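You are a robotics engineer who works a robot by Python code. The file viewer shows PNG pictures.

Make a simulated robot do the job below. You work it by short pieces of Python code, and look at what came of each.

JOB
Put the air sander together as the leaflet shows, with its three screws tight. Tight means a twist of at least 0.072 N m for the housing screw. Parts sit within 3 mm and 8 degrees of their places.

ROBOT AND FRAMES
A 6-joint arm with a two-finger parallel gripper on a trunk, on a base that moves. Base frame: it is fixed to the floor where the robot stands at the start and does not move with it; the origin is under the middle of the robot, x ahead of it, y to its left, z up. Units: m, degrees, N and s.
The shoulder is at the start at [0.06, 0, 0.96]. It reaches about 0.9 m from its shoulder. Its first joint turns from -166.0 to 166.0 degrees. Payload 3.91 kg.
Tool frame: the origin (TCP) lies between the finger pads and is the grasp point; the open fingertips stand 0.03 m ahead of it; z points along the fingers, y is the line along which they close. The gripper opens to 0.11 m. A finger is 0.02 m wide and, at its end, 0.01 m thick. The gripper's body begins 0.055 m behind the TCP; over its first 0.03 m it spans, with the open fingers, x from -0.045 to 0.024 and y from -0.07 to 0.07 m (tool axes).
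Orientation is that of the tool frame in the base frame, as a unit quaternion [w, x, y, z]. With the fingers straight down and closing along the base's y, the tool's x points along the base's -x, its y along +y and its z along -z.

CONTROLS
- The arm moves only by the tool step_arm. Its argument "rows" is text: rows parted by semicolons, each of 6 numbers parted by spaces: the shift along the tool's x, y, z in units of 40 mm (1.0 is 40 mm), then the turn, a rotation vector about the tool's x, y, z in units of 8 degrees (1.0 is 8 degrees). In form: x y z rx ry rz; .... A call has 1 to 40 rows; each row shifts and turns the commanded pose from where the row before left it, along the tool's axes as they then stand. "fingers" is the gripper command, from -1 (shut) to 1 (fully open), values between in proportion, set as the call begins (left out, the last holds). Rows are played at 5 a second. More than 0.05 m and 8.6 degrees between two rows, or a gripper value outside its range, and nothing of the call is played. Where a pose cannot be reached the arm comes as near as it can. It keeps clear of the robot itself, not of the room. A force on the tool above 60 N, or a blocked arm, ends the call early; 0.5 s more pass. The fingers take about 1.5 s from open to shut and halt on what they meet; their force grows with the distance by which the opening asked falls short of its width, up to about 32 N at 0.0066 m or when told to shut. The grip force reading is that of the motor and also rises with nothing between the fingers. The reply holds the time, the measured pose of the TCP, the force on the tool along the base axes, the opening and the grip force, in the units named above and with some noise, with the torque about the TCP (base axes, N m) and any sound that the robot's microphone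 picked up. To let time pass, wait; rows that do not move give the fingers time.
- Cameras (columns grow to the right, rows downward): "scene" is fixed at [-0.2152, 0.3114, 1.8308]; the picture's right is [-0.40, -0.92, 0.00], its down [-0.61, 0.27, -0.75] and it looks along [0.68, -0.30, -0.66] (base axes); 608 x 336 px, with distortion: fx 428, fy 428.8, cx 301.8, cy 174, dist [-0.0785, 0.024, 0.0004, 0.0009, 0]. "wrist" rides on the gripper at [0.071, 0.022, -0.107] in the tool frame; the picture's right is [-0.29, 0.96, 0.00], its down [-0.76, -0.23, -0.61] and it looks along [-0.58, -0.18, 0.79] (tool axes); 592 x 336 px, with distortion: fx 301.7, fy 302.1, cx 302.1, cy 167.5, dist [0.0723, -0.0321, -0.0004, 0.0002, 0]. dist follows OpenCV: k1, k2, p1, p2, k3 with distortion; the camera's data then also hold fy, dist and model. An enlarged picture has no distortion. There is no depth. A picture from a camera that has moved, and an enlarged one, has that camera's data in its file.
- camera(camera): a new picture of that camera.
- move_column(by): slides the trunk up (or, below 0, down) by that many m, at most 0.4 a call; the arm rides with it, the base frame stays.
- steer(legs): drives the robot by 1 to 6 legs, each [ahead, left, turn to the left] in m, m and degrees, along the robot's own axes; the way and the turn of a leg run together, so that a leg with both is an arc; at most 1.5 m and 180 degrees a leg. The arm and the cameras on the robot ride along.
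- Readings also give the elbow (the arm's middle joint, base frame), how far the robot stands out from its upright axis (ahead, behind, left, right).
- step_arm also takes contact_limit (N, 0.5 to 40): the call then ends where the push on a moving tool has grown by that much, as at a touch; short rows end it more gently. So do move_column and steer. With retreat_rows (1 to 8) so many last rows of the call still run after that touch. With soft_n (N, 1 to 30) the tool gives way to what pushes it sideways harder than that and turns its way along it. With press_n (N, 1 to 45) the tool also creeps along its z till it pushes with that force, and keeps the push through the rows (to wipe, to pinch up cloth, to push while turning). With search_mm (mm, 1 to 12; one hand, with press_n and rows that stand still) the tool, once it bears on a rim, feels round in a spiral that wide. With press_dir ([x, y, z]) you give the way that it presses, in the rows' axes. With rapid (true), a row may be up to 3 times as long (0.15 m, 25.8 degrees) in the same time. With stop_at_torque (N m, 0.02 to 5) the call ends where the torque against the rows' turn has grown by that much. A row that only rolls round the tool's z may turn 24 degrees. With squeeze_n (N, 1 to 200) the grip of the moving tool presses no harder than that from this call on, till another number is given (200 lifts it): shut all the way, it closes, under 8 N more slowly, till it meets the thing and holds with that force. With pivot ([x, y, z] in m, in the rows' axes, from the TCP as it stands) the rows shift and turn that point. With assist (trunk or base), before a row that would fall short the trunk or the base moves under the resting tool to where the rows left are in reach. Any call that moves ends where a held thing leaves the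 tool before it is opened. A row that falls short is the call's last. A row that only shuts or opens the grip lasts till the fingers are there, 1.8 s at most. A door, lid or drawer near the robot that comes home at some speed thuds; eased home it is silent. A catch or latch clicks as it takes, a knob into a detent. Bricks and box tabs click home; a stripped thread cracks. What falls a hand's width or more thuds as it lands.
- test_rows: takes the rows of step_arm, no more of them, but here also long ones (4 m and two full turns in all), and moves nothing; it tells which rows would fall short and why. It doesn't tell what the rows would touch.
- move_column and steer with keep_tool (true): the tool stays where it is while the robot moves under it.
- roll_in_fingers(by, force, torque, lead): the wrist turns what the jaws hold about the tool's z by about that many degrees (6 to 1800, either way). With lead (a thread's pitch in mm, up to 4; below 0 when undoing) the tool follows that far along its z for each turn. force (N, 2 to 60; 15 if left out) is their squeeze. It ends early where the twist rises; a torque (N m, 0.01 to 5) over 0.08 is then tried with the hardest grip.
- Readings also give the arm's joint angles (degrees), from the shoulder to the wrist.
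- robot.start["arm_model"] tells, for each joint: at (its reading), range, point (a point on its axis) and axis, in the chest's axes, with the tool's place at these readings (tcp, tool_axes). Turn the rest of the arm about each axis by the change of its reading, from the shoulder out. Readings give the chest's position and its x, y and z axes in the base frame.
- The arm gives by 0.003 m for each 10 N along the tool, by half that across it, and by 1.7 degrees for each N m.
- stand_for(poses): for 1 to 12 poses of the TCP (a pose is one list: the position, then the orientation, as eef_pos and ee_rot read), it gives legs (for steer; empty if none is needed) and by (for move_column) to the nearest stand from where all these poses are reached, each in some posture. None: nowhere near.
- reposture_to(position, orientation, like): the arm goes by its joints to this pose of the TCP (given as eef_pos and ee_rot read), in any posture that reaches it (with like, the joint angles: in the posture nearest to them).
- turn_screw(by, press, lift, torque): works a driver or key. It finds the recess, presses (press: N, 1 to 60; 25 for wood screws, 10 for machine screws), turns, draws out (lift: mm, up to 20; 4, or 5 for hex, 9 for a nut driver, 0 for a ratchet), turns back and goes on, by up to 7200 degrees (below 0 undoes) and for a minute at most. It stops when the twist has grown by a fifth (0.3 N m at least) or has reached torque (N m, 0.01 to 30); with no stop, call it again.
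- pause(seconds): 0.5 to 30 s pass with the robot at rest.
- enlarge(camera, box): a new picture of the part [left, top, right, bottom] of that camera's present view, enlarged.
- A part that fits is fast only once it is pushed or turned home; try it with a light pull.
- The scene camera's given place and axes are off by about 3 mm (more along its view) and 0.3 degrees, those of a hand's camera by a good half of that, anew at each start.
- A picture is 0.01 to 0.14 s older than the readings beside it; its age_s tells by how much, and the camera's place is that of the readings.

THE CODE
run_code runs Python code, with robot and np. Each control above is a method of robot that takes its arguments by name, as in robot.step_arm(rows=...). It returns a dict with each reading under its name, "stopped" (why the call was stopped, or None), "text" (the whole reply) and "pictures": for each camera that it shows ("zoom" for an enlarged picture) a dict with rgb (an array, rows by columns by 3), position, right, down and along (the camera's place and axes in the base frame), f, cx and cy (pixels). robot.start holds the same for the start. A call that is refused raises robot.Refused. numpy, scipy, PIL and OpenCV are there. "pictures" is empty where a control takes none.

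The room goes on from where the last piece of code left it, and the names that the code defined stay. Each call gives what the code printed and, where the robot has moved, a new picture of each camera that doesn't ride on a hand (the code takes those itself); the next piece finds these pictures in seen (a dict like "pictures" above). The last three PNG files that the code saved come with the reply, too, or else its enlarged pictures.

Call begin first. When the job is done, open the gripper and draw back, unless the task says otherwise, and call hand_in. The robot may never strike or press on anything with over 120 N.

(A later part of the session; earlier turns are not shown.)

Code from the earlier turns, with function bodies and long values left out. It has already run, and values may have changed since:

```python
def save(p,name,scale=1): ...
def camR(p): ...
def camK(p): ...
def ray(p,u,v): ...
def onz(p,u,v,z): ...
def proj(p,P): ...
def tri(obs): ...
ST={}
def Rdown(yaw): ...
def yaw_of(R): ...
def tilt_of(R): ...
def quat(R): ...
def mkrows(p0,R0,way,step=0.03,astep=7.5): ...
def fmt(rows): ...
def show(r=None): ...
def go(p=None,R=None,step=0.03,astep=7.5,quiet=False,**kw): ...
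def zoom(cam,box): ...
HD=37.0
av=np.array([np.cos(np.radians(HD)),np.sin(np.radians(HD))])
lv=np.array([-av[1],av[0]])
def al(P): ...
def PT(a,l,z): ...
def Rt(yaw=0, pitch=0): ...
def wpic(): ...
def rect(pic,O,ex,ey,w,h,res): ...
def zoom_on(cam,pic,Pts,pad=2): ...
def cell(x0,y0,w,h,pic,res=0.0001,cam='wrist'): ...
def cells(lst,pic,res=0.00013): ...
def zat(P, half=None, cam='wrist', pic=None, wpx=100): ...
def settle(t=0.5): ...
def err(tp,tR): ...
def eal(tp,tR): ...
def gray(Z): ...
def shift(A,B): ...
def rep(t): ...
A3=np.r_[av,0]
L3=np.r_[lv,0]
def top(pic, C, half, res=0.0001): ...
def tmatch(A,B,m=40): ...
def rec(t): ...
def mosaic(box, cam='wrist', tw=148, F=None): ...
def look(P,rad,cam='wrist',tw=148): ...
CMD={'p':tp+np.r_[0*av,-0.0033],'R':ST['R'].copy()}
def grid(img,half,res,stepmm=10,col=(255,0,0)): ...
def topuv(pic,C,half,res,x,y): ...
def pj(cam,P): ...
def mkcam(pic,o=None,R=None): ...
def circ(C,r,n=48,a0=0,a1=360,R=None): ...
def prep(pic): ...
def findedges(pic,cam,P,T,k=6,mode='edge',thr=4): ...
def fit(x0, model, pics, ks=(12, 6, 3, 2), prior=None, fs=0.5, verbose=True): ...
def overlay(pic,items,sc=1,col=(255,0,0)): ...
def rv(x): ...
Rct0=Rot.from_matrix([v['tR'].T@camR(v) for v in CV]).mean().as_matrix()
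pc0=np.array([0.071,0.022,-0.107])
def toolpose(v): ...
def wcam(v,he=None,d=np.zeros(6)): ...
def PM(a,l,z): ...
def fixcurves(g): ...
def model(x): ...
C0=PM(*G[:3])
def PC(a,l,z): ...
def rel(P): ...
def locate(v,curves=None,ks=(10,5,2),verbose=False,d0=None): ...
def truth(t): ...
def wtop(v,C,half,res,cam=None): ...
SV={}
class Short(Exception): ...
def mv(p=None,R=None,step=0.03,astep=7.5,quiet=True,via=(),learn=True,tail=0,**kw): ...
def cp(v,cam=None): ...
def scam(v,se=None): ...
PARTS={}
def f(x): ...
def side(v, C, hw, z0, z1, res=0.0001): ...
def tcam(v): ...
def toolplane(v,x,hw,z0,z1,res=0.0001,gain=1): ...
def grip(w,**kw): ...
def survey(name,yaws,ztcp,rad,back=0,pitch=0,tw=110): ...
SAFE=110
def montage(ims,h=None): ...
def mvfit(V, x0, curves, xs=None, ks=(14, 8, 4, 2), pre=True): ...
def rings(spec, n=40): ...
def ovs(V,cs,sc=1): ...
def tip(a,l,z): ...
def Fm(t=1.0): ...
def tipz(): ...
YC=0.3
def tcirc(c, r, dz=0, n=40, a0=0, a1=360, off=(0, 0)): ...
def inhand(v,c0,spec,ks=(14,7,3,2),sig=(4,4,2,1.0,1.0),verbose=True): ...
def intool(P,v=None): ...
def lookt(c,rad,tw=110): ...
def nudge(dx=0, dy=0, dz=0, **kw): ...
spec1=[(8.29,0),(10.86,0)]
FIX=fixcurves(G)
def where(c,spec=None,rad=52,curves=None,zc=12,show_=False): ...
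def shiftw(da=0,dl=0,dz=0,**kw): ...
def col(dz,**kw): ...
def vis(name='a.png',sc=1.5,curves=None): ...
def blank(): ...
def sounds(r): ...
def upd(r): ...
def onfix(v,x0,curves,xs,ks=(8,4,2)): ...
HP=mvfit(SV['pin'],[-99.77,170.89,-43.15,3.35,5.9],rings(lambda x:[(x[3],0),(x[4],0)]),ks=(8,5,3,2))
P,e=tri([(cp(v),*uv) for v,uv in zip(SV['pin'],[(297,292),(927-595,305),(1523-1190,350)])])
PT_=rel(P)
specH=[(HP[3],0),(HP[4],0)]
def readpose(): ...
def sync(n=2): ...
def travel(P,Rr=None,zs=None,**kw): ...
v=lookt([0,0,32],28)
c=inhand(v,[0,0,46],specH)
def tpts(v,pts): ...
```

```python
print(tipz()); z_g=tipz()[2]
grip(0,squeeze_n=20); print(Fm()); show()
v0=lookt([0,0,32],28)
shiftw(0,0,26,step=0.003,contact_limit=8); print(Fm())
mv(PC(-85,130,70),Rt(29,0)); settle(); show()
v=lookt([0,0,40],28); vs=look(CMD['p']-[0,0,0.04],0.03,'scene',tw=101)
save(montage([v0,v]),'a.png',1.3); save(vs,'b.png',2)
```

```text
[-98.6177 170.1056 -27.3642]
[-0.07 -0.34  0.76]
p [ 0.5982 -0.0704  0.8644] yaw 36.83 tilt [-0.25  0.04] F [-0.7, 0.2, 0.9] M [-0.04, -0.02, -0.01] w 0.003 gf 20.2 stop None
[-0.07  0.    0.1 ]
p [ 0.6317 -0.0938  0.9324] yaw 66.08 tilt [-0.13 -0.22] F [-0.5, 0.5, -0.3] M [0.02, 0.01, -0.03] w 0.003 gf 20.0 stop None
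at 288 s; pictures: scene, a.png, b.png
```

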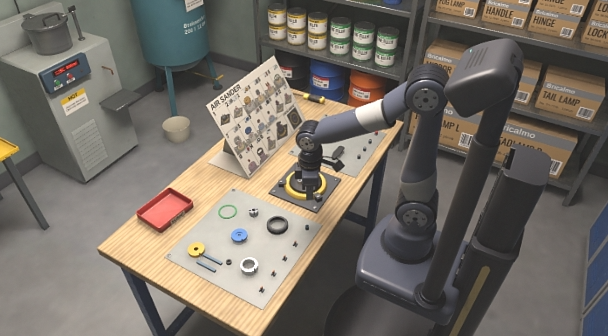

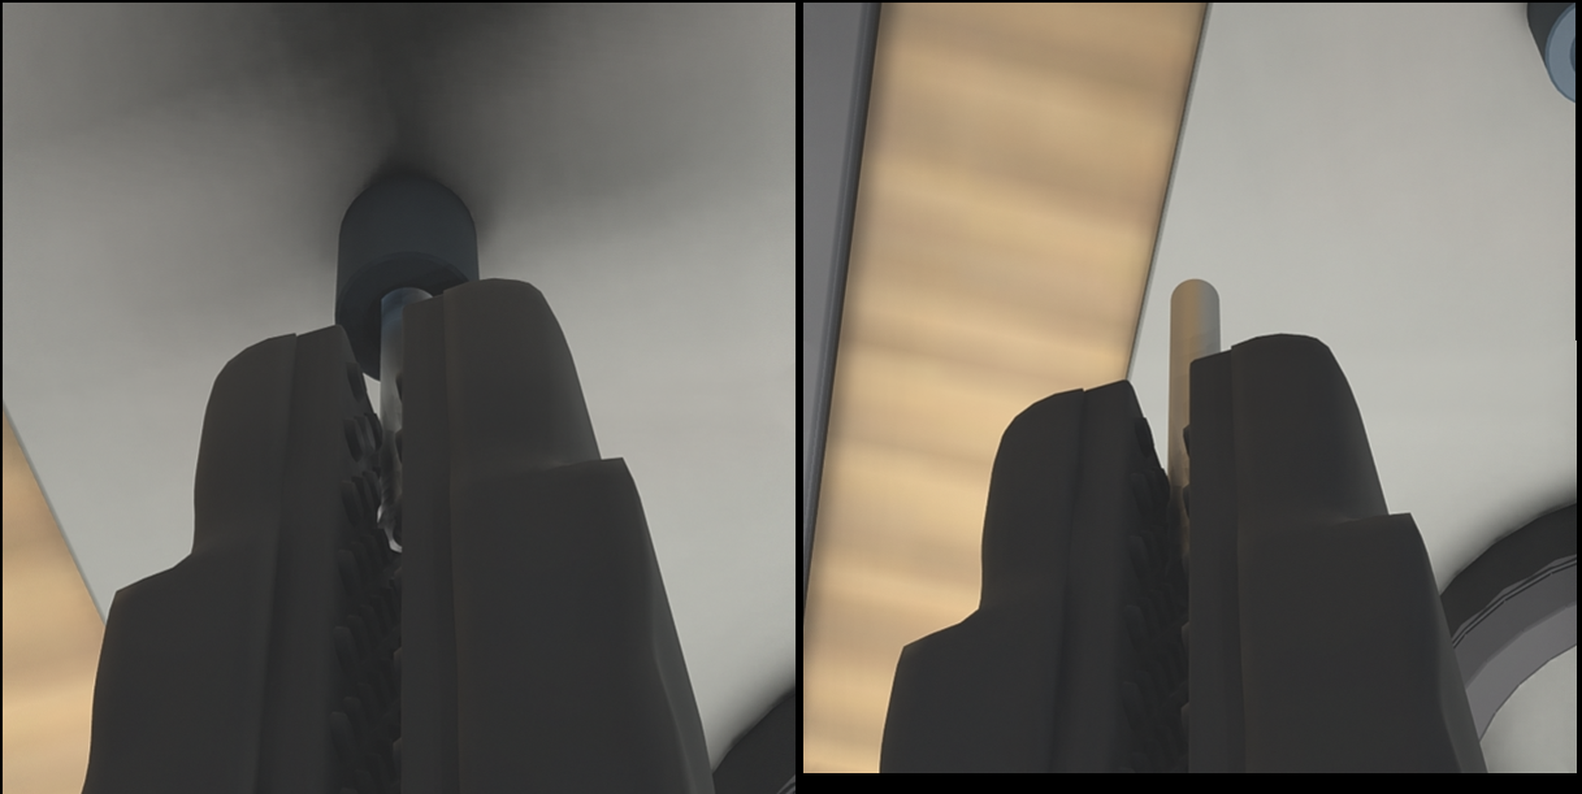

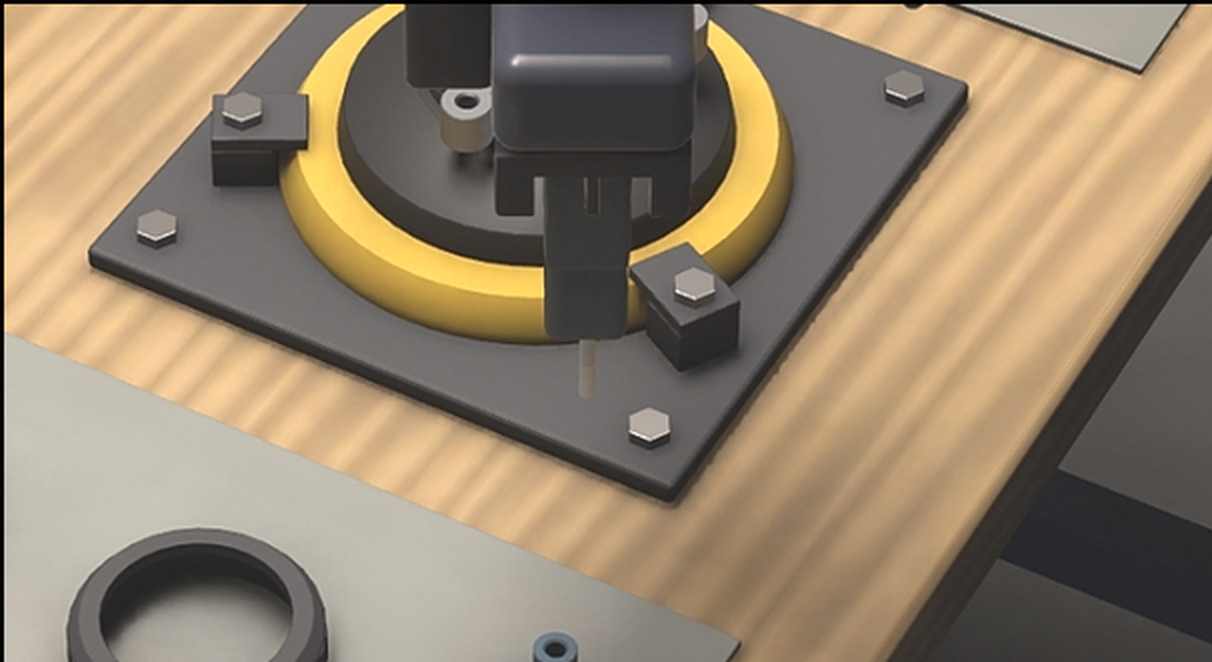

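```python
def silh(o,P0,P1,r,n=12,sides=(1,-1)):
    u=(P1-P0)/np.linalg.norm(P1-P0); w=P0-o; w=w-(w@u)*u; D_=np.linalg.norm(w); w/=D_; nn=np.cross(u,w); s=r/D_
    t=np.linspace(0,1,n)[:,None]
    return [(P0+(P1-P0)*t+sg*r*np.sqrt(1-s*s)*nn-r*s*w,np.tile(u,(n,1)),'edge') for sg in sides]
def pinmodel(x,v):
    cam=tcam(v); E=np.array(x[:3])/1000
    it=silh(cam['o'],E-[0,0,0.002],E-[0,0,0.010],0.002)+[(*circ(E-[0,0,0.001],0.002,14,-50,85,np.eye(3)),'edge')]
    return [(0,cam,*i) for i in it]
x0=np.array([0.4,0.25,61.5]); cP=fit(x0,lambda x:pinmodel(x,v),[v],ks=(14,8,3,2),prior=lambda x:(x-x0)/[0.3,0.15,3]*2); print(cP)
save(overlay(v,pinmodel(cP,v),3)[400:1100,600:1300],'a.png')
HOLE=np.array([15.65,-15.85])
travel(PC(HOLE[0],HOLE[1],cP[2]+20),Rt(135,0),zs=130)
w=where(cP); vis('b.png')
```

```text
fit n 36 of 38 med 0.35 inl 1.00
[ 0.4778  0.2333 62.627 ]
part [ 17.42 -15.73  20.77] lean [0.   0.08] true-cmd [1.54 0.6  0.71] c [ 0.48  0.23 62.63] d [ 0.3  0.  -0.1] F [-0.3 -0.5 -0.2]
at 295 s; pictures: scene, a.png, b.png
```

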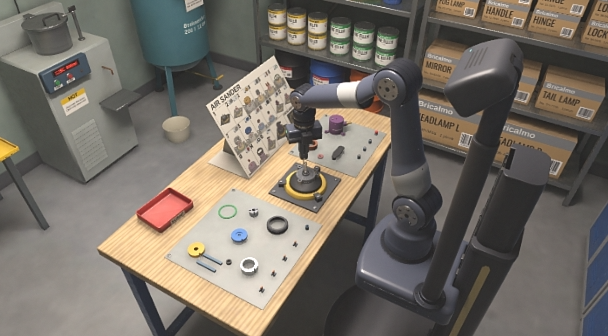

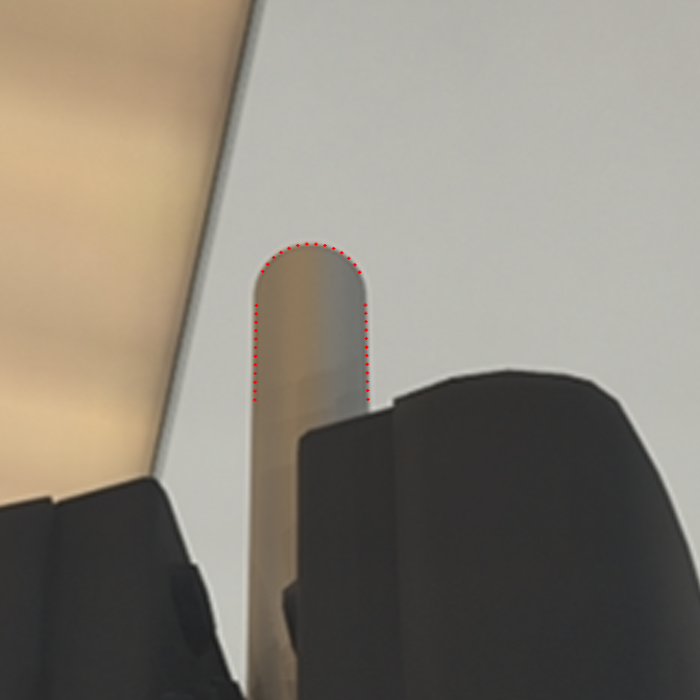

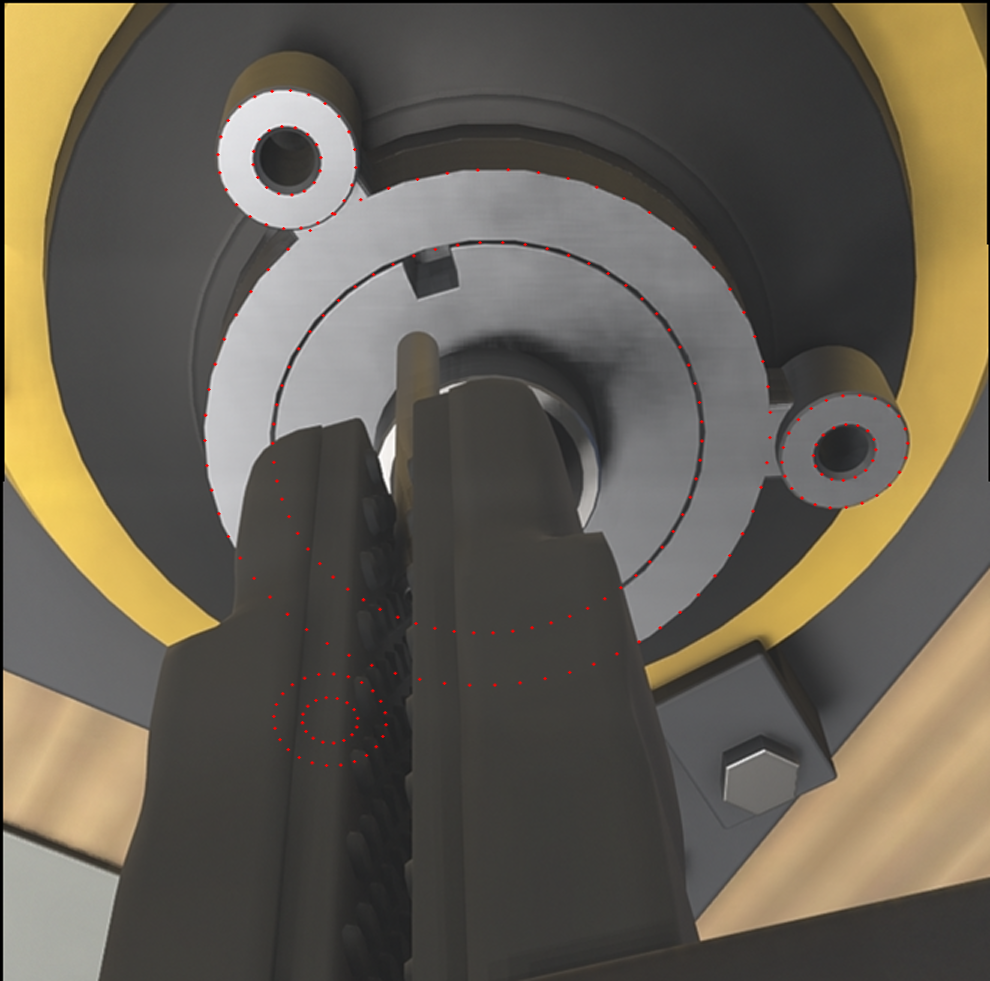

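```python
def servo(c,tgt,spec=None,tol=0.35,n=6,ztol=1.2,**kw):
    # bring the part's reference point to tgt (a,l,z); needs a fresh where() before
    bias=[ST['w']-ST['wc']]; tgt=np.array(tgt,float)
    for i in range(n):
        b=np.mean(bias[-4:],0); d=tgt-b-ST['wc']
        if np.linalg.norm(d)<2.0:
            p1=CMD['p']+np.r_[d[0]*av+d[1]*lv,d[2]]/1000; mv(p1,via=[(p1+[0,0,0.003],CMD['R'])],learn=False)
        else: shiftw(*d,step=0.006)
        w=where(c,spec,**kw); c=ST['c']; bias.append(w-ST['wc'])
        if np.linalg.norm((w-tgt)[:2])<tol and abs(w[2]-tgt[2])<ztol: break
    ST['bias']=np.mean(bias[-4:],0)
    return w
w=servo(cP,[*HOLE,2.5]); vis('a.png',1.2)
r=col(-6,contact_limit=4); w=where(cP); vis('b.png',1.2)
```

```text
part [ 16.35 -16.61   3.46] lean [-0.01  0.07] true-cmd [ 2.24 -0.16  1.67] c [ 0.48  0.23 62.63] d [-0.1 -0.   0. ] F [0.  0.7 0.2]
part [ 15.6  -16.56   2.02] lean [-0.05  0.08] true-cmd [ 1.84 -0.49  0.71] c [ 0.48  0.23 62.63] d [-0.1 -0.1  0.5] F [-0.3 -0.   0.5]
part [ 15.31 -15.55   2.3 ] lean [-0.09  0.14] true-cmd [1.53 0.29 0.83] c [ 0.48  0.23 62.63] d [0.1 0.9 0.5] F [ 0.3  0.1 -0.7]
part [ 15.38 -15.45   3.31] lean [-0.12  0.04] true-cmd [1.52 0.46 1.79] c [ 0.48  0.23 62.63] d [0.7 0.  1.2] F [-0.2 -0.2 -0.1]
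part [ 15.61 -15.49   2.6 ] lean [-0.07  0.04] true-cmd [1.74 0.39 1.35] c [ 0.48  0.23 62.63] d [0.1 0.6 0.2] F [-0.1  0.  -0.2]
part [ 16.65 -14.98   2.41] lean [-0.05  0.11] true-cmd [2.66 1.03 1.08] c [ 0.48  0.23 62.63] d [-0.6  0.3  0.6] F [-0.1  0.2  0.3]
>> ['stopped: the force on the tool changed by as much as was asked; the commanded pose is now the measured one']
STOP the force on the tool changed by as much as was asked; the commanded pose is now the measured one
part [ 17.02 -14.94  -0.42] lean [-0.03  0.07] true-cmd [-0.61 -0.08  0.68] c [ 0.48  0.23 62.63] d [-0.4 -0.3  0.7] F [0.3 0.3 1.3]
at 304 s; pictures: scene, a.png, b.png
```

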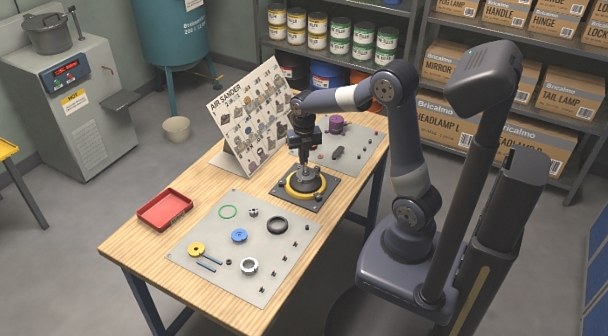

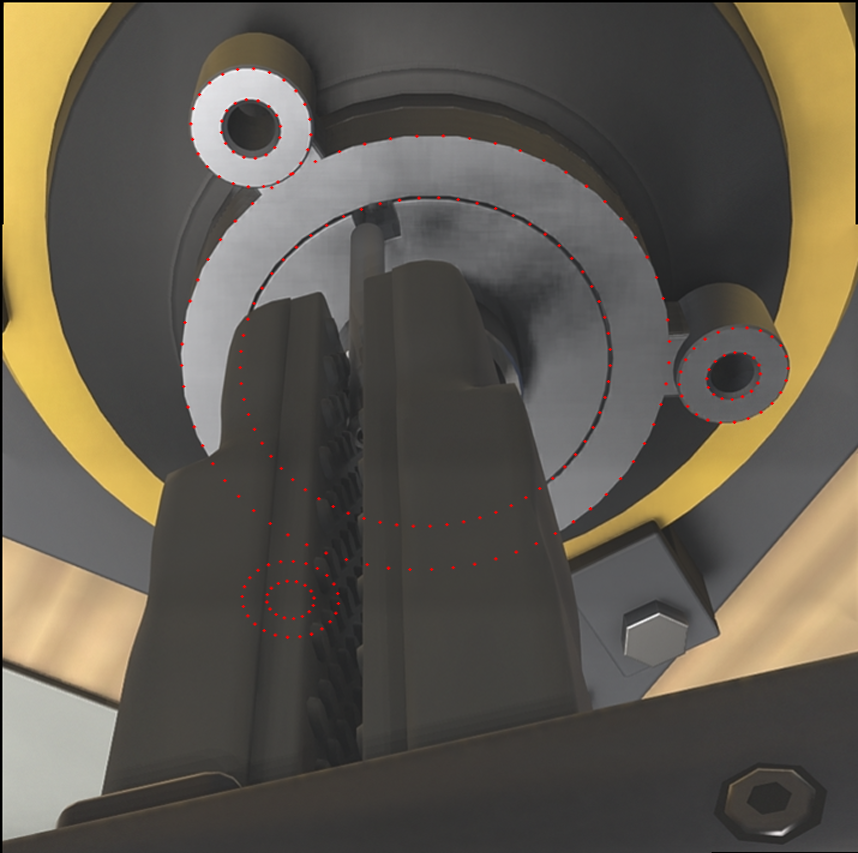

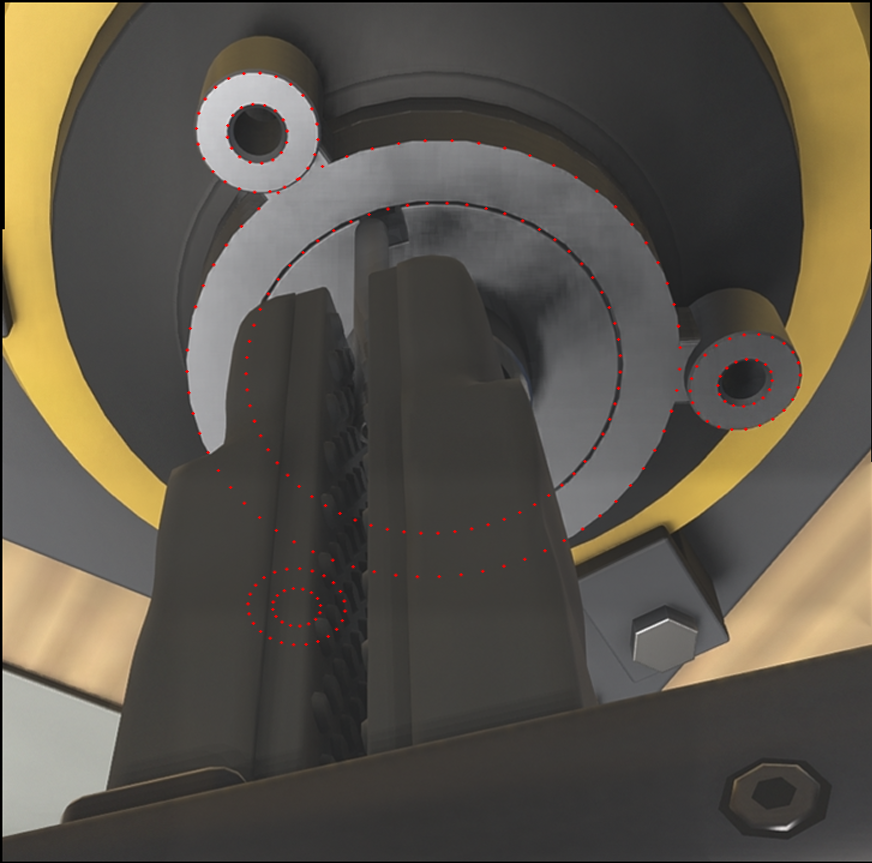

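```python
def servo(c,tgt,spec=None,tol=0.4,n=16,ztol=1.2,**kw):
    bias=[ST['w']-ST['wc']]; tgt=np.array(tgt,float)
    for i in range(n):
        b=np.mean(bias[-6:],0); d=tgt-b-ST['wc']
        if np.linalg.norm(d)<2.0:
            p1=CMD['p']+np.r_[d[0]*av+d[1]*lv,d[2]]/1000; mv(p1,via=[(p1+[0,0,0.003],CMD['R'])],learn=False)
        else: shiftw(*d,step=0.006)
        w=where(c,spec,**kw); c=ST['c']; bias.append(w-ST['wc'])
        ST['bias']=np.mean(bias[-6:],0)
        if np.linalg.norm((w-tgt)[:2])<tol and abs(w[2]-tgt[2])<ztol: return w
    raise Exception('servo not converged')
shiftw(0,0,5); w=where(cP)
v=lookt(cP,12); x0=cP.copy(); print(fit(x0,lambda x:pinmodel(x,v),[v],ks=(5,3,2),prior=lambda x:(x-x0)/[0.3,0.15,3]*2))
w=servo(cP,[*HOLE,2.5])
r=col(-6,contact_limit=4); w=where(cP); vis('b.png',1.2)
```

```text
part [ 17.23 -14.99   5.16] lean [-0.04  0.08] true-cmd [-0.4  -0.14  1.26] c [ 0.48  0.23 62.63] d [-0.1  0.3  0.2] F [-0.2  0.2  0.2]
fit n 26 of 38 med 0.37 inl 0.96
[ 0.5143  0.2193 62.5622]
part [ 15.98 -15.71   2.7 ] lean [-0.04  0.03] true-cmd [-0.06 -0.    1.46] c [ 0.48  0.23 62.63] d [0.2 0.  0.4] F [ 0.4 -0.3 -0.1]
part [ 15.9  -16.09  -3.78] lean [-0.04  0.16] true-cmd [-0.15 -0.37  0.98] c [ 0.48  0.23 62.63] d [0.1 0.8 0.6] F [ 0.1  0.1 -0.1]
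at 308 s; pictures: scene, b.png
```

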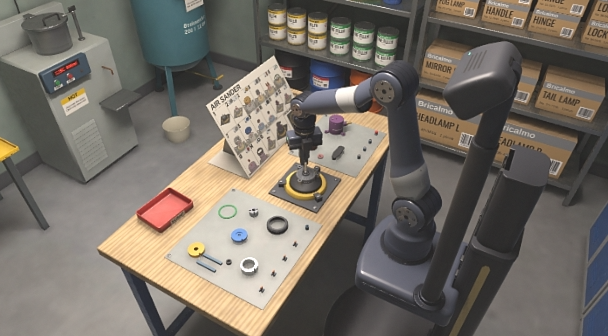

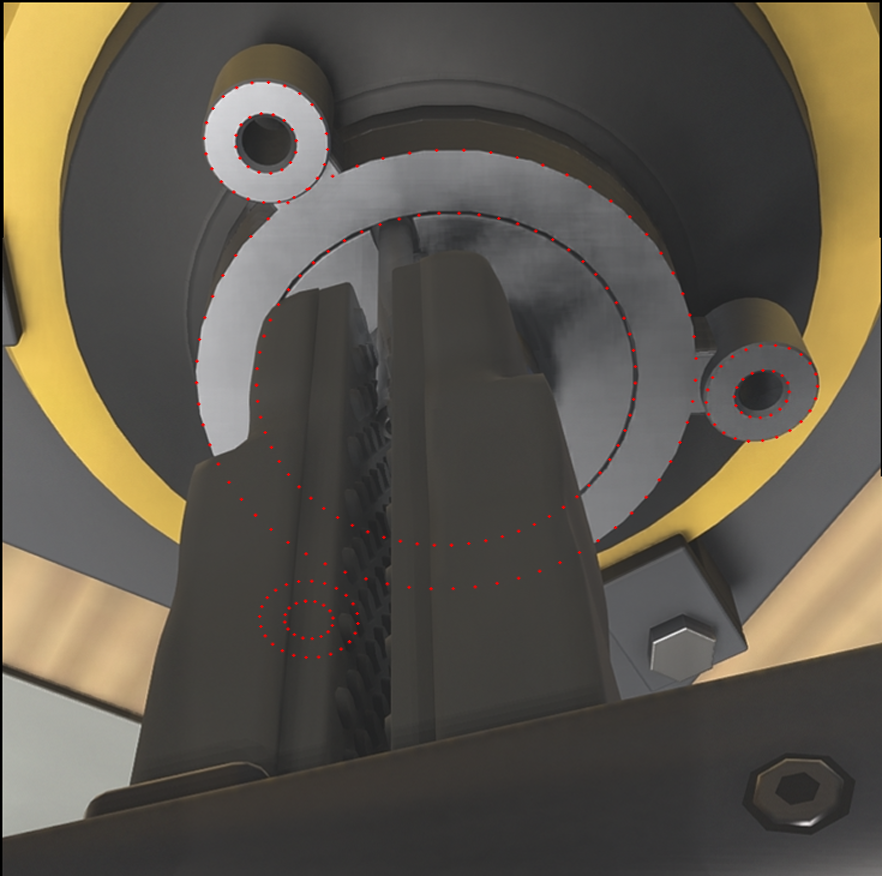

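```python
r=col(-12,contact_limit=6); w=where(cP); vis('b.png',1.0)
```

```text
>> ['stopped: the force on the tool changed by as much as was asked; the commanded pose is now the measured one']
STOP the force on the tool changed by as much as was asked; the commanded pose is now the measured one
part [ 15.42 -16.08 -10.23] lean [-0.16  0.2 ] true-cmd [ 0.25 -0.59  0.48] c [ 0.48  0.23 62.63] d [ 0.6 -0.2  0.5] F [ 0.7 -0.2  1.4]
at 310 s; pictures: scene, b.png
```

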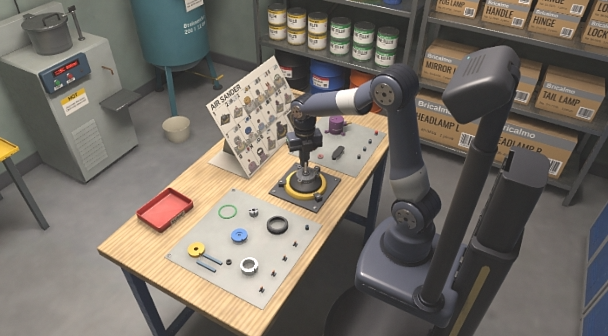

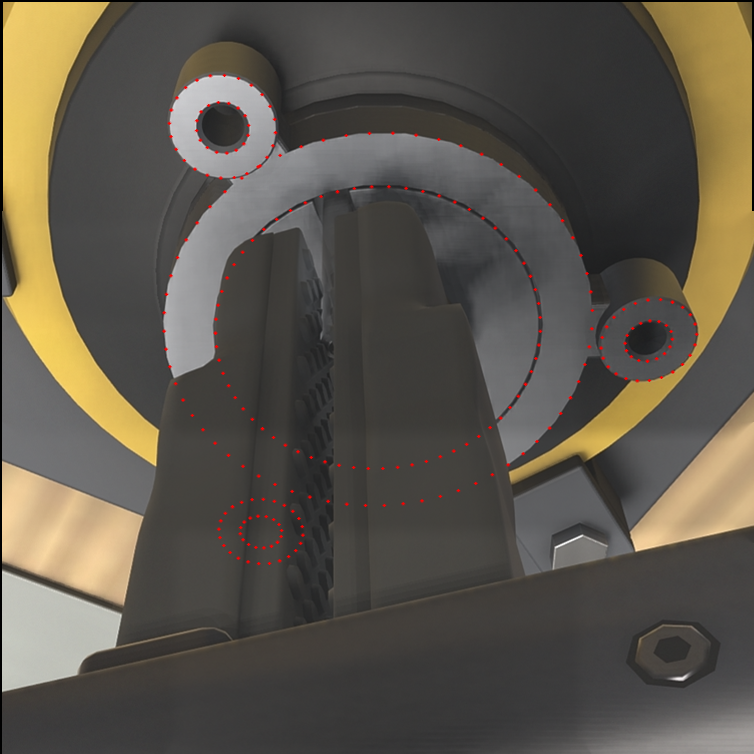

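```python
r=mv(tail=5,press_n=10); w=where(cP)
shiftw(0,0,2.5); print(Fm())
grip(16); shiftw(0,0,30,step=0.005); grip(70)
def fixviews(yaws,z=100,zc=18,rad=52,curves=None,pitch=0):
    V=[]
    for y in yaws:
        Rr=Rt(y,pitch); travel(PC(0,0,zc)-Rr[:,2]*(z-zc)/1000,Rr,zs=z); settle(); v=look(PC(0,0,zc),rad/1000); locate(v,curves or FIX); V.append(v)
    return V
V=fixviews([135,45,-45])
save(montage([side(v,PC(*HOLE,0),10,-5,50,0.0001) for v in V]),'a.png')
```

```text
part [ 15.57 -16.05 -10.32] lean [-0.27  0.2 ] true-cmd [ 0.26 -0.57  0.47] c [ 0.48  0.23 62.63] d [ 0.6 -0.3  0.5] F [-0.3 -0.2 10.8]
[-0.33 -0.5   3.77]
clock: 317.2
eef_pos: [0.8015, -0.1505, 0.9666]
ee_rot: [0.002, 0.997, -0.071, 0.0]
wrist_force: [-1.0, 0.7, 1.1]
moment: [0.01, 0.01, -0.01]
grip_width: 0.0703
gripper_force: 0.1
joint angles: [10.5, 21.7, 0.0, 86.1, -0.2, 72.3, -145.5]
elbow: [0.5214, -0.2882, 1.3035]
joints allow a turn about the tool's z of: [310.0, -20.0]
trunk travel left (down, up): [-0.394, 0.196]
robot x, y, heading: [0.3773, -0.3706, 36.5]
stands out: [0.527, 0.296, 0.296, 0.296]
chest position: [0.3781, -0.3687, 0.9543]
chest axes: [[0.8014, 0.5982, -0.0006], [-0.5982, 0.8014, -0.0003], [0.0003, 0.0006, 1.0]]
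Traceback (most recent call last):
  File "code51", line 10, in <module>
    V=fixviews([135,45,-45])
  File "code51", line 8, in fixviews
    Rr=Rt(y,pitch); travel(PC(0,0,zc)-Rr[:,2]*(z-zc)/1000,Rr,zs=z); settle(); v=look(PC(0,0,zc),rad/1000); locate(v,curves or FIX); V.append(v)
                    ~~~~~~^^^^^^^^^^^^^^^^^^^^^^^^^^^^^^^^^^^^^^^^
  File "code45", line 9, in travel
    mv(np.r_[CMD['p'][:2],zs]); settle();
    ~~^^^^^^^^^^^^^^^^^^^^^^^^
  File "code28", line 19, in mv
    sync(); print(r['text']); raise Short('fell short by %s'%(e*1000))
                              ^^^^^^^^^^^^^^^^^^^^^^^^^^^^^^^^^^^^^^^^
Short: fell short by [ 1.1664 -1.4174 -4.8724]
at 317 s; pictures: scene, 882_zoom.png, 883_zoom.png, 884_zoom.png
```

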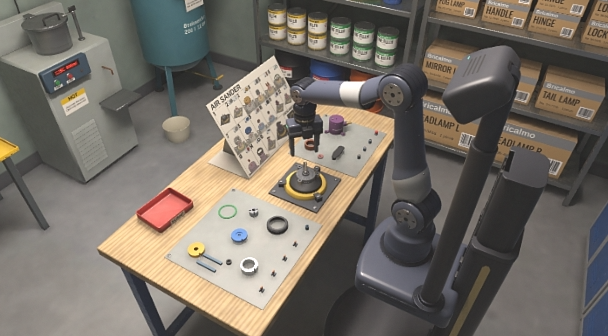

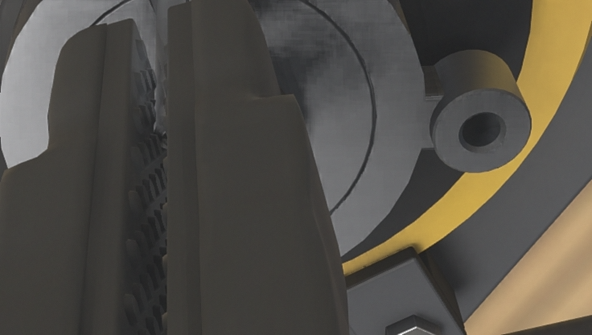

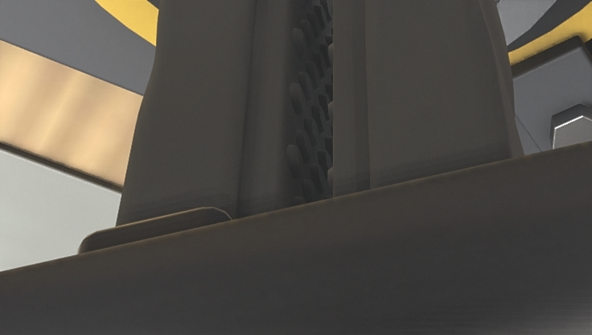

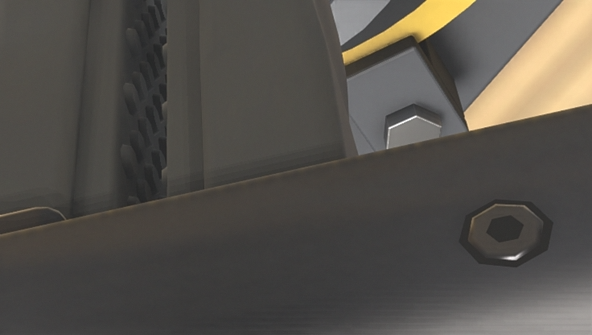

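```python
def sync(n=2):
    p,Rr=readpose(); F=np.array(ST['r'].get('mean force',ST['r']['wrist_force']))
    if np.linalg.norm(F)>2.5: p=p-F*np.array([0.00015,0.00015,0.00033])
    CMD['p']=p; CMD['R']=Rr; CMD['n']=n; CMD['nr']=n
def travel(P,Rr=None,zs=None,**kw):
    Rr=CMD['R'] if Rr is None else Rr
    if np.linalg.norm(readpose()[0]-CMD['p'])>0.002: sync()
    zs=max(CMD['p'][2],P[2]+0.005,C0[2]+(SAFE if zs is None else zs)/1000)
    if zs-CMD['p'][2]>0.001: mv(np.r_[CMD['p'][:2],zs])
    mv(np.r_[P[:2],zs],Rr)
    if zs-P[2]>0.03: mv(P+[0,0,0.015],Rr)
    return mv(P,Rr,step=0.008,**kw)
V=fixviews([135,45,-45])
save(montage([side(v,PC(*HOLE,0),10,-5,50,0.0001) for v in V]),'a.png')
```

```text
at 328 s; pictures: scene, a.png
```

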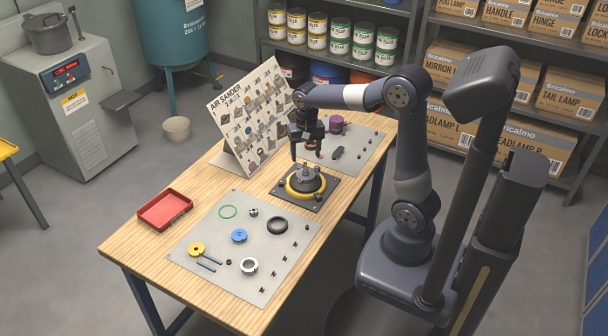

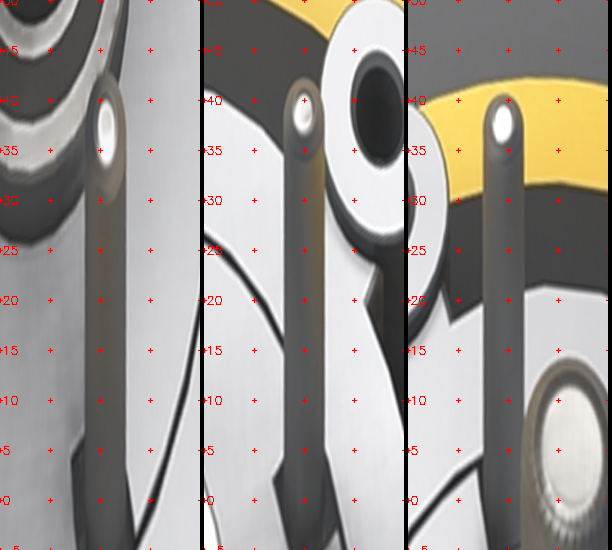

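```python
def sideuv(v,C,hw,z0,z1,res,x,y):
    p=cp(v); d=np.array(C)-p['position']; d[2]=0; d/=np.linalg.norm(d); ex=np.array([d[1],-d[0],0])
    P=np.array(C)-hw/1000*ex+[0,0,z1/1000]+x*res*ex-[0,0,y*res]; return (p,*proj(p,P)[0])
P,e=tri([sideuv(v,PC(*HOLE,0),10,-5,50,0.0001,x,y) for v,(x,y) in zip(V,[(106,135),(304-204,114),(503-408,123)])]); PIN=rel(P); print(PIN,e,np.hypot(*PIN[:2]),np.degrees(np.arctan2(PIN[1],PIN[0])))
grip(110)
PARTS['yel']=np.array([148.3,413.1,-47.])
V=survey('yel',[-40,30,100],55,30)
save(montage([grid(wtop(v,PC(*PARTS['yel']),0.032,0.00012),0.032,0.00012,5) for v in V]),'a.png')
```

```text
[ 16.2664 -15.7859  37.2344] [6.961692613293936e-05, 9.600994326402571e-05, 5.664369571595183e-05] 22.667010383195585 -44.14114530942607
at 340 s; pictures: scene, a.png
```

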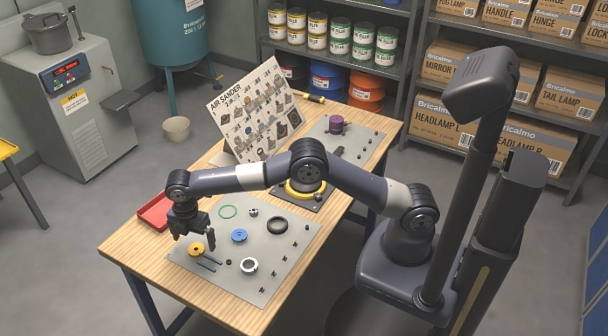

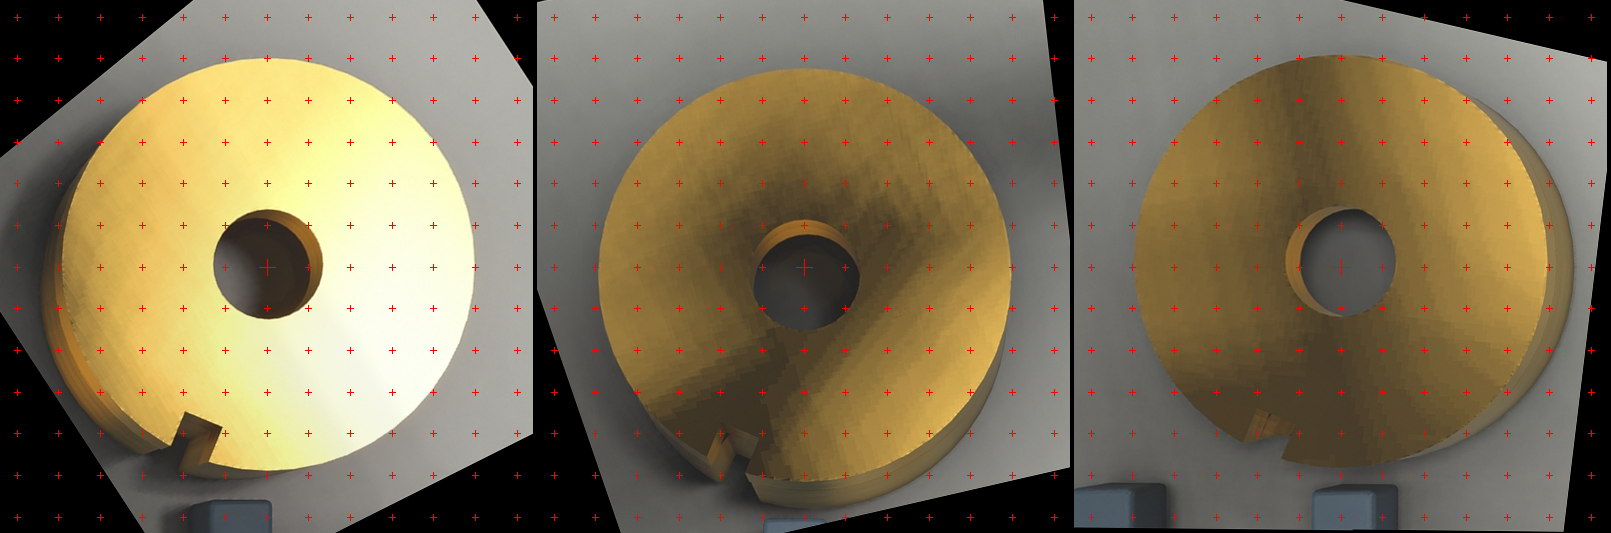

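```python
def seg(P0,P1,n=6):
    t=((np.arange(n)+0.5)/n)[:,None]; return P0+(P1-P0)*t,np.tile((P1-P0)/np.linalg.norm(P1-P0),(n,1))
# A part's shape: curves in its own frame (mm; x to the notch, z up, origin on its top face)
I3=np.eye(3)
def pc(r,z=0,n=48,a0=0,a1=360,off=(0,0)): return (*circ(np.array([off[0],off[1],z],float),r,n,a0,a1,I3),'edge')
def ps(p0,p1,n=6): return (*seg(np.array(p0,float),np.array(p1,float),n),'edge')
def notch(ri,ro,hw,hw2=None):
    hw2=hw2 or hw
    return [ps([ri+.4,hw,0],[ro-.5,hw2,0],8),ps([ri+.4,-hw,0],[ro-.5,-hw2,0],8),ps([ri,-hw+.4,0],[ri,hw-.4,0],6)]
TB=np.c_[A3,L3,[0,0,1.]]
def wshape(shape,x):
    # x=(a,l,z,angle[,lean a,lean l]) in the bench frame
    Rr=TB@(rv([-x[5],x[4],0]) if len(x)>5 else I3)@rv([0,0,x[3]])
    return [(PC(*x[:3])+P@Rr.T/1000,T@Rr.T,m) for P,T,m in shape]
FL=np.diag([1.,-1,-1])
def Rin(c): return rv([c[3],c[4],0])@FL@rv([0,0,c[5]])
def tshape(shape,c):
    # c=(x,y,z,rx,ry,angle): angle of the part's x from the tool's +x, counterclockwise seen from above
    Rr=Rin(c); return [(np.array(c[:3])/1000+P@Rr.T/1000,T@Rr.T,m) for P,T,m in shape]
def yelshape(ro,rh,ri,hw,hw2): return [pc(ro,0,60,9,351),pc(rh,0,32)]+notch(ri,ro,hw,hw2)
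Y=mvfit(V,[148.3,413,-47,157.6,24.75,6.6,20,2.4,2.4],lambda x:wshape(yelshape(*x[4:]),x[:4]),xs=[5,5,5,5,1,1,1,1,1])
YS=yelshape(*Y[4:]); save(ovs(V,wshape(YS,Y[:4])),'a.png')
```

```text
fit n 270 of 342 med 0.11 inl 1.00
[148.48 413.04 -47.54 157.46  24.84   6.62  20.21   2.47   2.47] view shifts [[-0.5, 0.1, 0.1], [0.7, 0.5, -0.0], [-0.3, -0.6, -0.1]]
at 340 s; pictures: a.png
```

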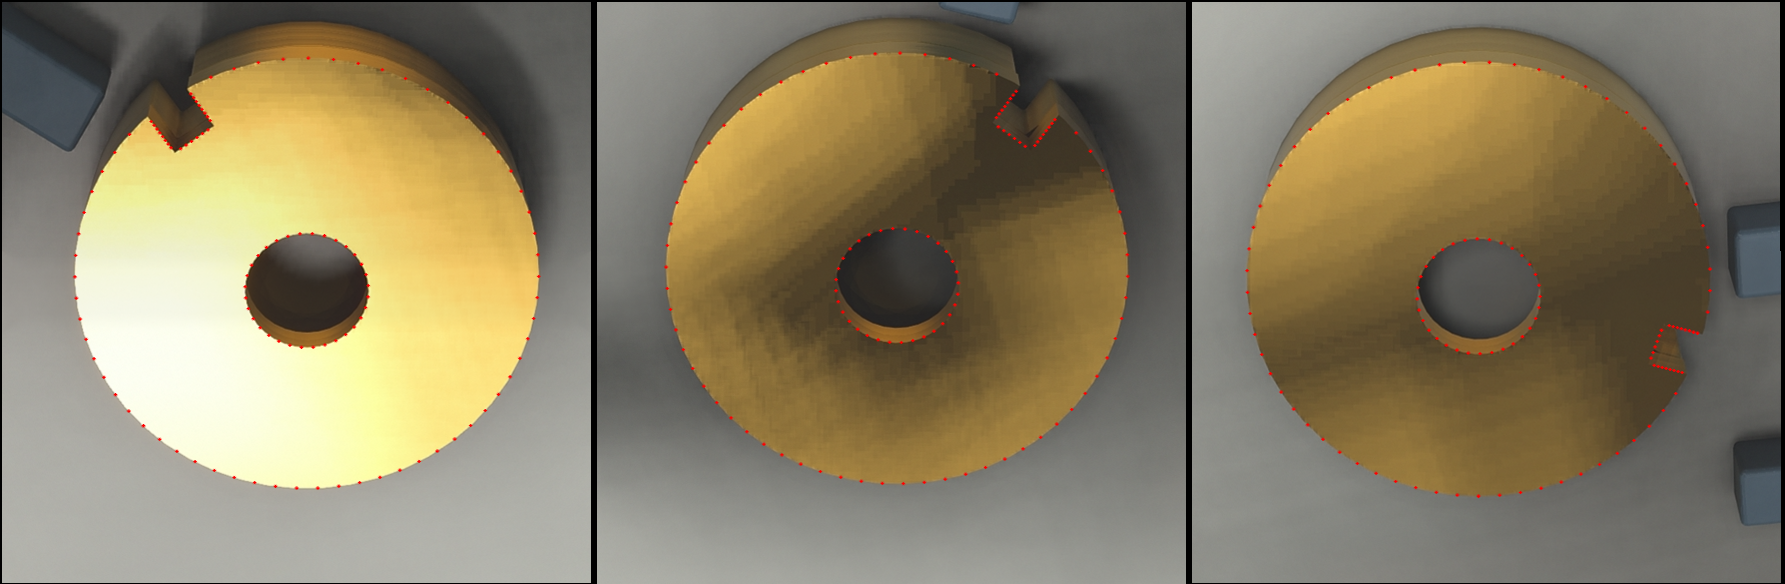

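```python
def inh(v,c0,shape,ks=(14,7,3,2),sig=(4,4,2,1,1,3),verbose=True):
    cam=tcam(v); c0=np.array(c0,float); f=lambda x:[(0,cam,*s) for s in tshape(shape,x)]
    x=fit(c0,f,[v],ks=ks,prior=lambda x:(x-c0)/np.array(sig),verbose=verbose); v['items']=f(x); return x
def wrap(a): return (a+180)%360-180
def yawT(R=None): return wrap(yaw_of(CMD['R'] if R is None else R)-HD)
def guess(x,v=None):
    Rr=toolpose(v)[1] if v is not None else CMD['R']
    return np.r_[intool(PC(*x[:3]),v),0,0,wrap(x[3]-(yawT(Rr)+180))]
def approach(x,shape,yaw,depth,width,rad,off=(0,0),zs=None,pre=10,ks=(14,7,3,2)):
    # stand with the open fingers round the part, fingertips `depth` under its top
    grip(width); Rr=Rt(yaw,0)
    travel(PC(x[0],x[1],x[2]+30-depth+pre)-Rr@np.array([off[0],off[1],0])/1000,Rr,zs=zs); settle()
    v=lookt(guess(x)[:3],rad); c=inh(v,guess(x,v),shape,ks); print(c.round(2))
    d=np.array([c[0]-off[0],c[1]-off[1]-YC,c[2]-(30-depth)]); 
    if np.linalg.norm(d[:2])>4 or abs(d[2]-pre)>4: save(overlay(v,v['items']),'a.png'); raise Exception('odd fit')
    nudge(*d,step=0.004,contact_limit=6); settle(); c[:3]-=d
    v=lookt(c[:3],rad); c=inh(v,c,shape,ks); print(c.round(2),'tip',tipz().round(1),'F',ST['r']['mean force']); ST['v']=v
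    return c
def lift(c,shape,rad,sq,dz=30):
    grip(0,squeeze_n=sq); settle(); show()
    shiftw(0,0,dz,step=0.005); settle()
    v=lookt(c[:3],rad); c=inh(v,c,shape); print(c.round(2),'w',ST['r']['grip_width'],'F',ST['r']['mean force']); ST['v']=v
    save(overlay(v,v['items'],1.5),'a.png'); return c
c=approach(Y[:4],YS,Y[3]-180,7,62,32,zs=40)
c=lift(c,YS,32,25)
```

```text
fit n 87 of 114 med 0.09 inl 1.00
[ 0.2   0.52 32.74 -0.05 -0.01 -0.11]
fit n 96 of 114 med 0.11 inl 1.00
[-0.79  0.17 24.37 -0.09  0.08 -0.12] tip [147.5 412.9 -53.9] F [0.04, -0.16, 0.23]
p [0.6481 0.2723 0.8375] yaw 14.70 tilt [0.21 0.14] F [-0.3, 0.3, 1.4] M [0.04, 0.0, 0.03] w 0.0496 gf 24.8 stop None
fit n 87 of 114 med 0.10 inl 1.00
[-1.14  0.16 24.21  0.14  0.2  -0.19] w 0.0496 F [0.09, -0.14, -1.87]
at 353 s; pictures: scene, a.png
```

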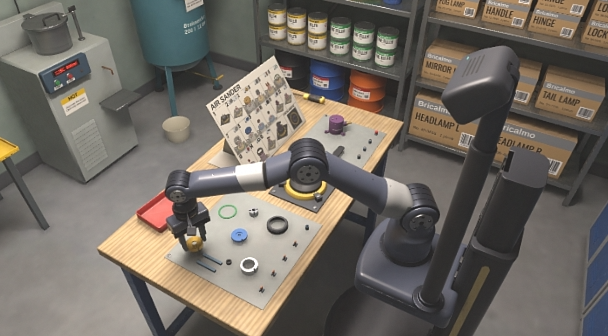

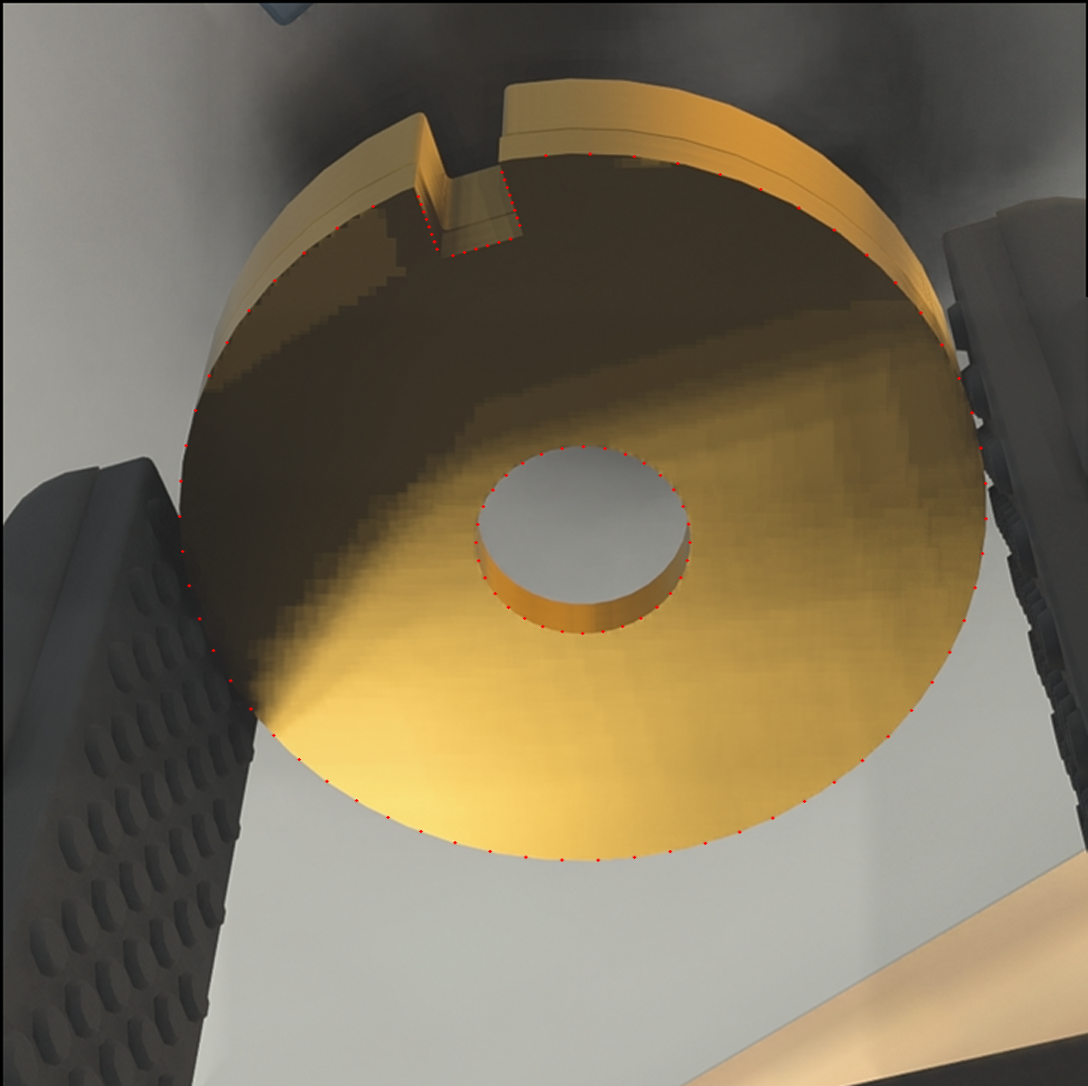

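```python
def where(c,shape=None,rad=52,curves=None,zc=12,ks=(6,3,2),ctr=(0,0)):
    settle(); v=look(PC(ctr[0],ctr[1],zc),rad/1000); P,Rr=locate(v,curves or FIX)
    c=np.r_[c,0,0,0][:6]
    if shape is not None: c=inh(v,c,shape,ks=ks,verbose=False)
    else: v['items']=[]
    ST['v']=v; ST['c']=c
    w=rel(P+Rr@np.array(c[:3])/1000); M=TB.T@Rr@Rin(c); ang=np.degrees(np.arctan2(M[1,0],M[0,0])); tl=np.degrees(M[:2,2])
    wc=rel(CMD['p']+CMD['R']@np.array(c[:3])/1000); F=TB.T@np.array(ST['r'].get('mean force'))
    print('part',w.round(2),'ang %.2f'%ang,'lean',tl.round(2),'c',np.round(c,2),'d',v['d'][:3].round(1),'F',F.round(1)); ST['w']=w; ST['wc']=wc; ST['ang']=ang; ST['lean']=tl; ST['F']=F
    return w
def turn(dang=0,dlean=(0,0),c=None,**kw):
    # turn the hand about the part's reference point
    c=ST['c'] if c is None else c; piv=CMD['p']+CMD['R']@np.array(c[:3])/1000
    dR=TB@rv([-dlean[1],dlean[0],dang])@TB.T
    return mv(piv+dR@(CMD['p']-piv),dR@CMD['R'],learn=False,**kw)
def orient(c,ang,shape=None,tol=0.35,ltol=0.4,n=6,**kw):
    for i in range(n):
        e=0 if ang is None else wrap(ang-ST['ang'])
        if abs(e)<tol and np.linalg.norm(ST['lean'])<ltol: return
        if max(abs(e),np.linalg.norm(ST['lean']))<1.0: turn(1.5); turn(e-1.5,-ST['lean'])
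        else: turn(e,-ST['lean'])
        where(ST['c'],shape,**kw)
    print('orient: not converged')
def carry(c,tgt,ang,zs=None):
    Rr=Rt(wrap(ang-c[5]-180),0); travel(PC(*tgt)-Rr@np.array(c[:3])/1000,Rr,zs=zs)
PANG=-44.3
carry(c,[0,0,70],PANG,zs=110); w=where(c,YS,zc=25); vis(sc=1.2)
```

```text
part [ 0.28  0.46 69.54] ang -44.41 lean [-0.55 -0.07] c [-1.12  0.15 24.21  0.09  0.11 -0.16] d [ 0.1  0.4 -0.2] F [ 0.2  0.  -1.7]
at 361 s; pictures: scene, a.png
```

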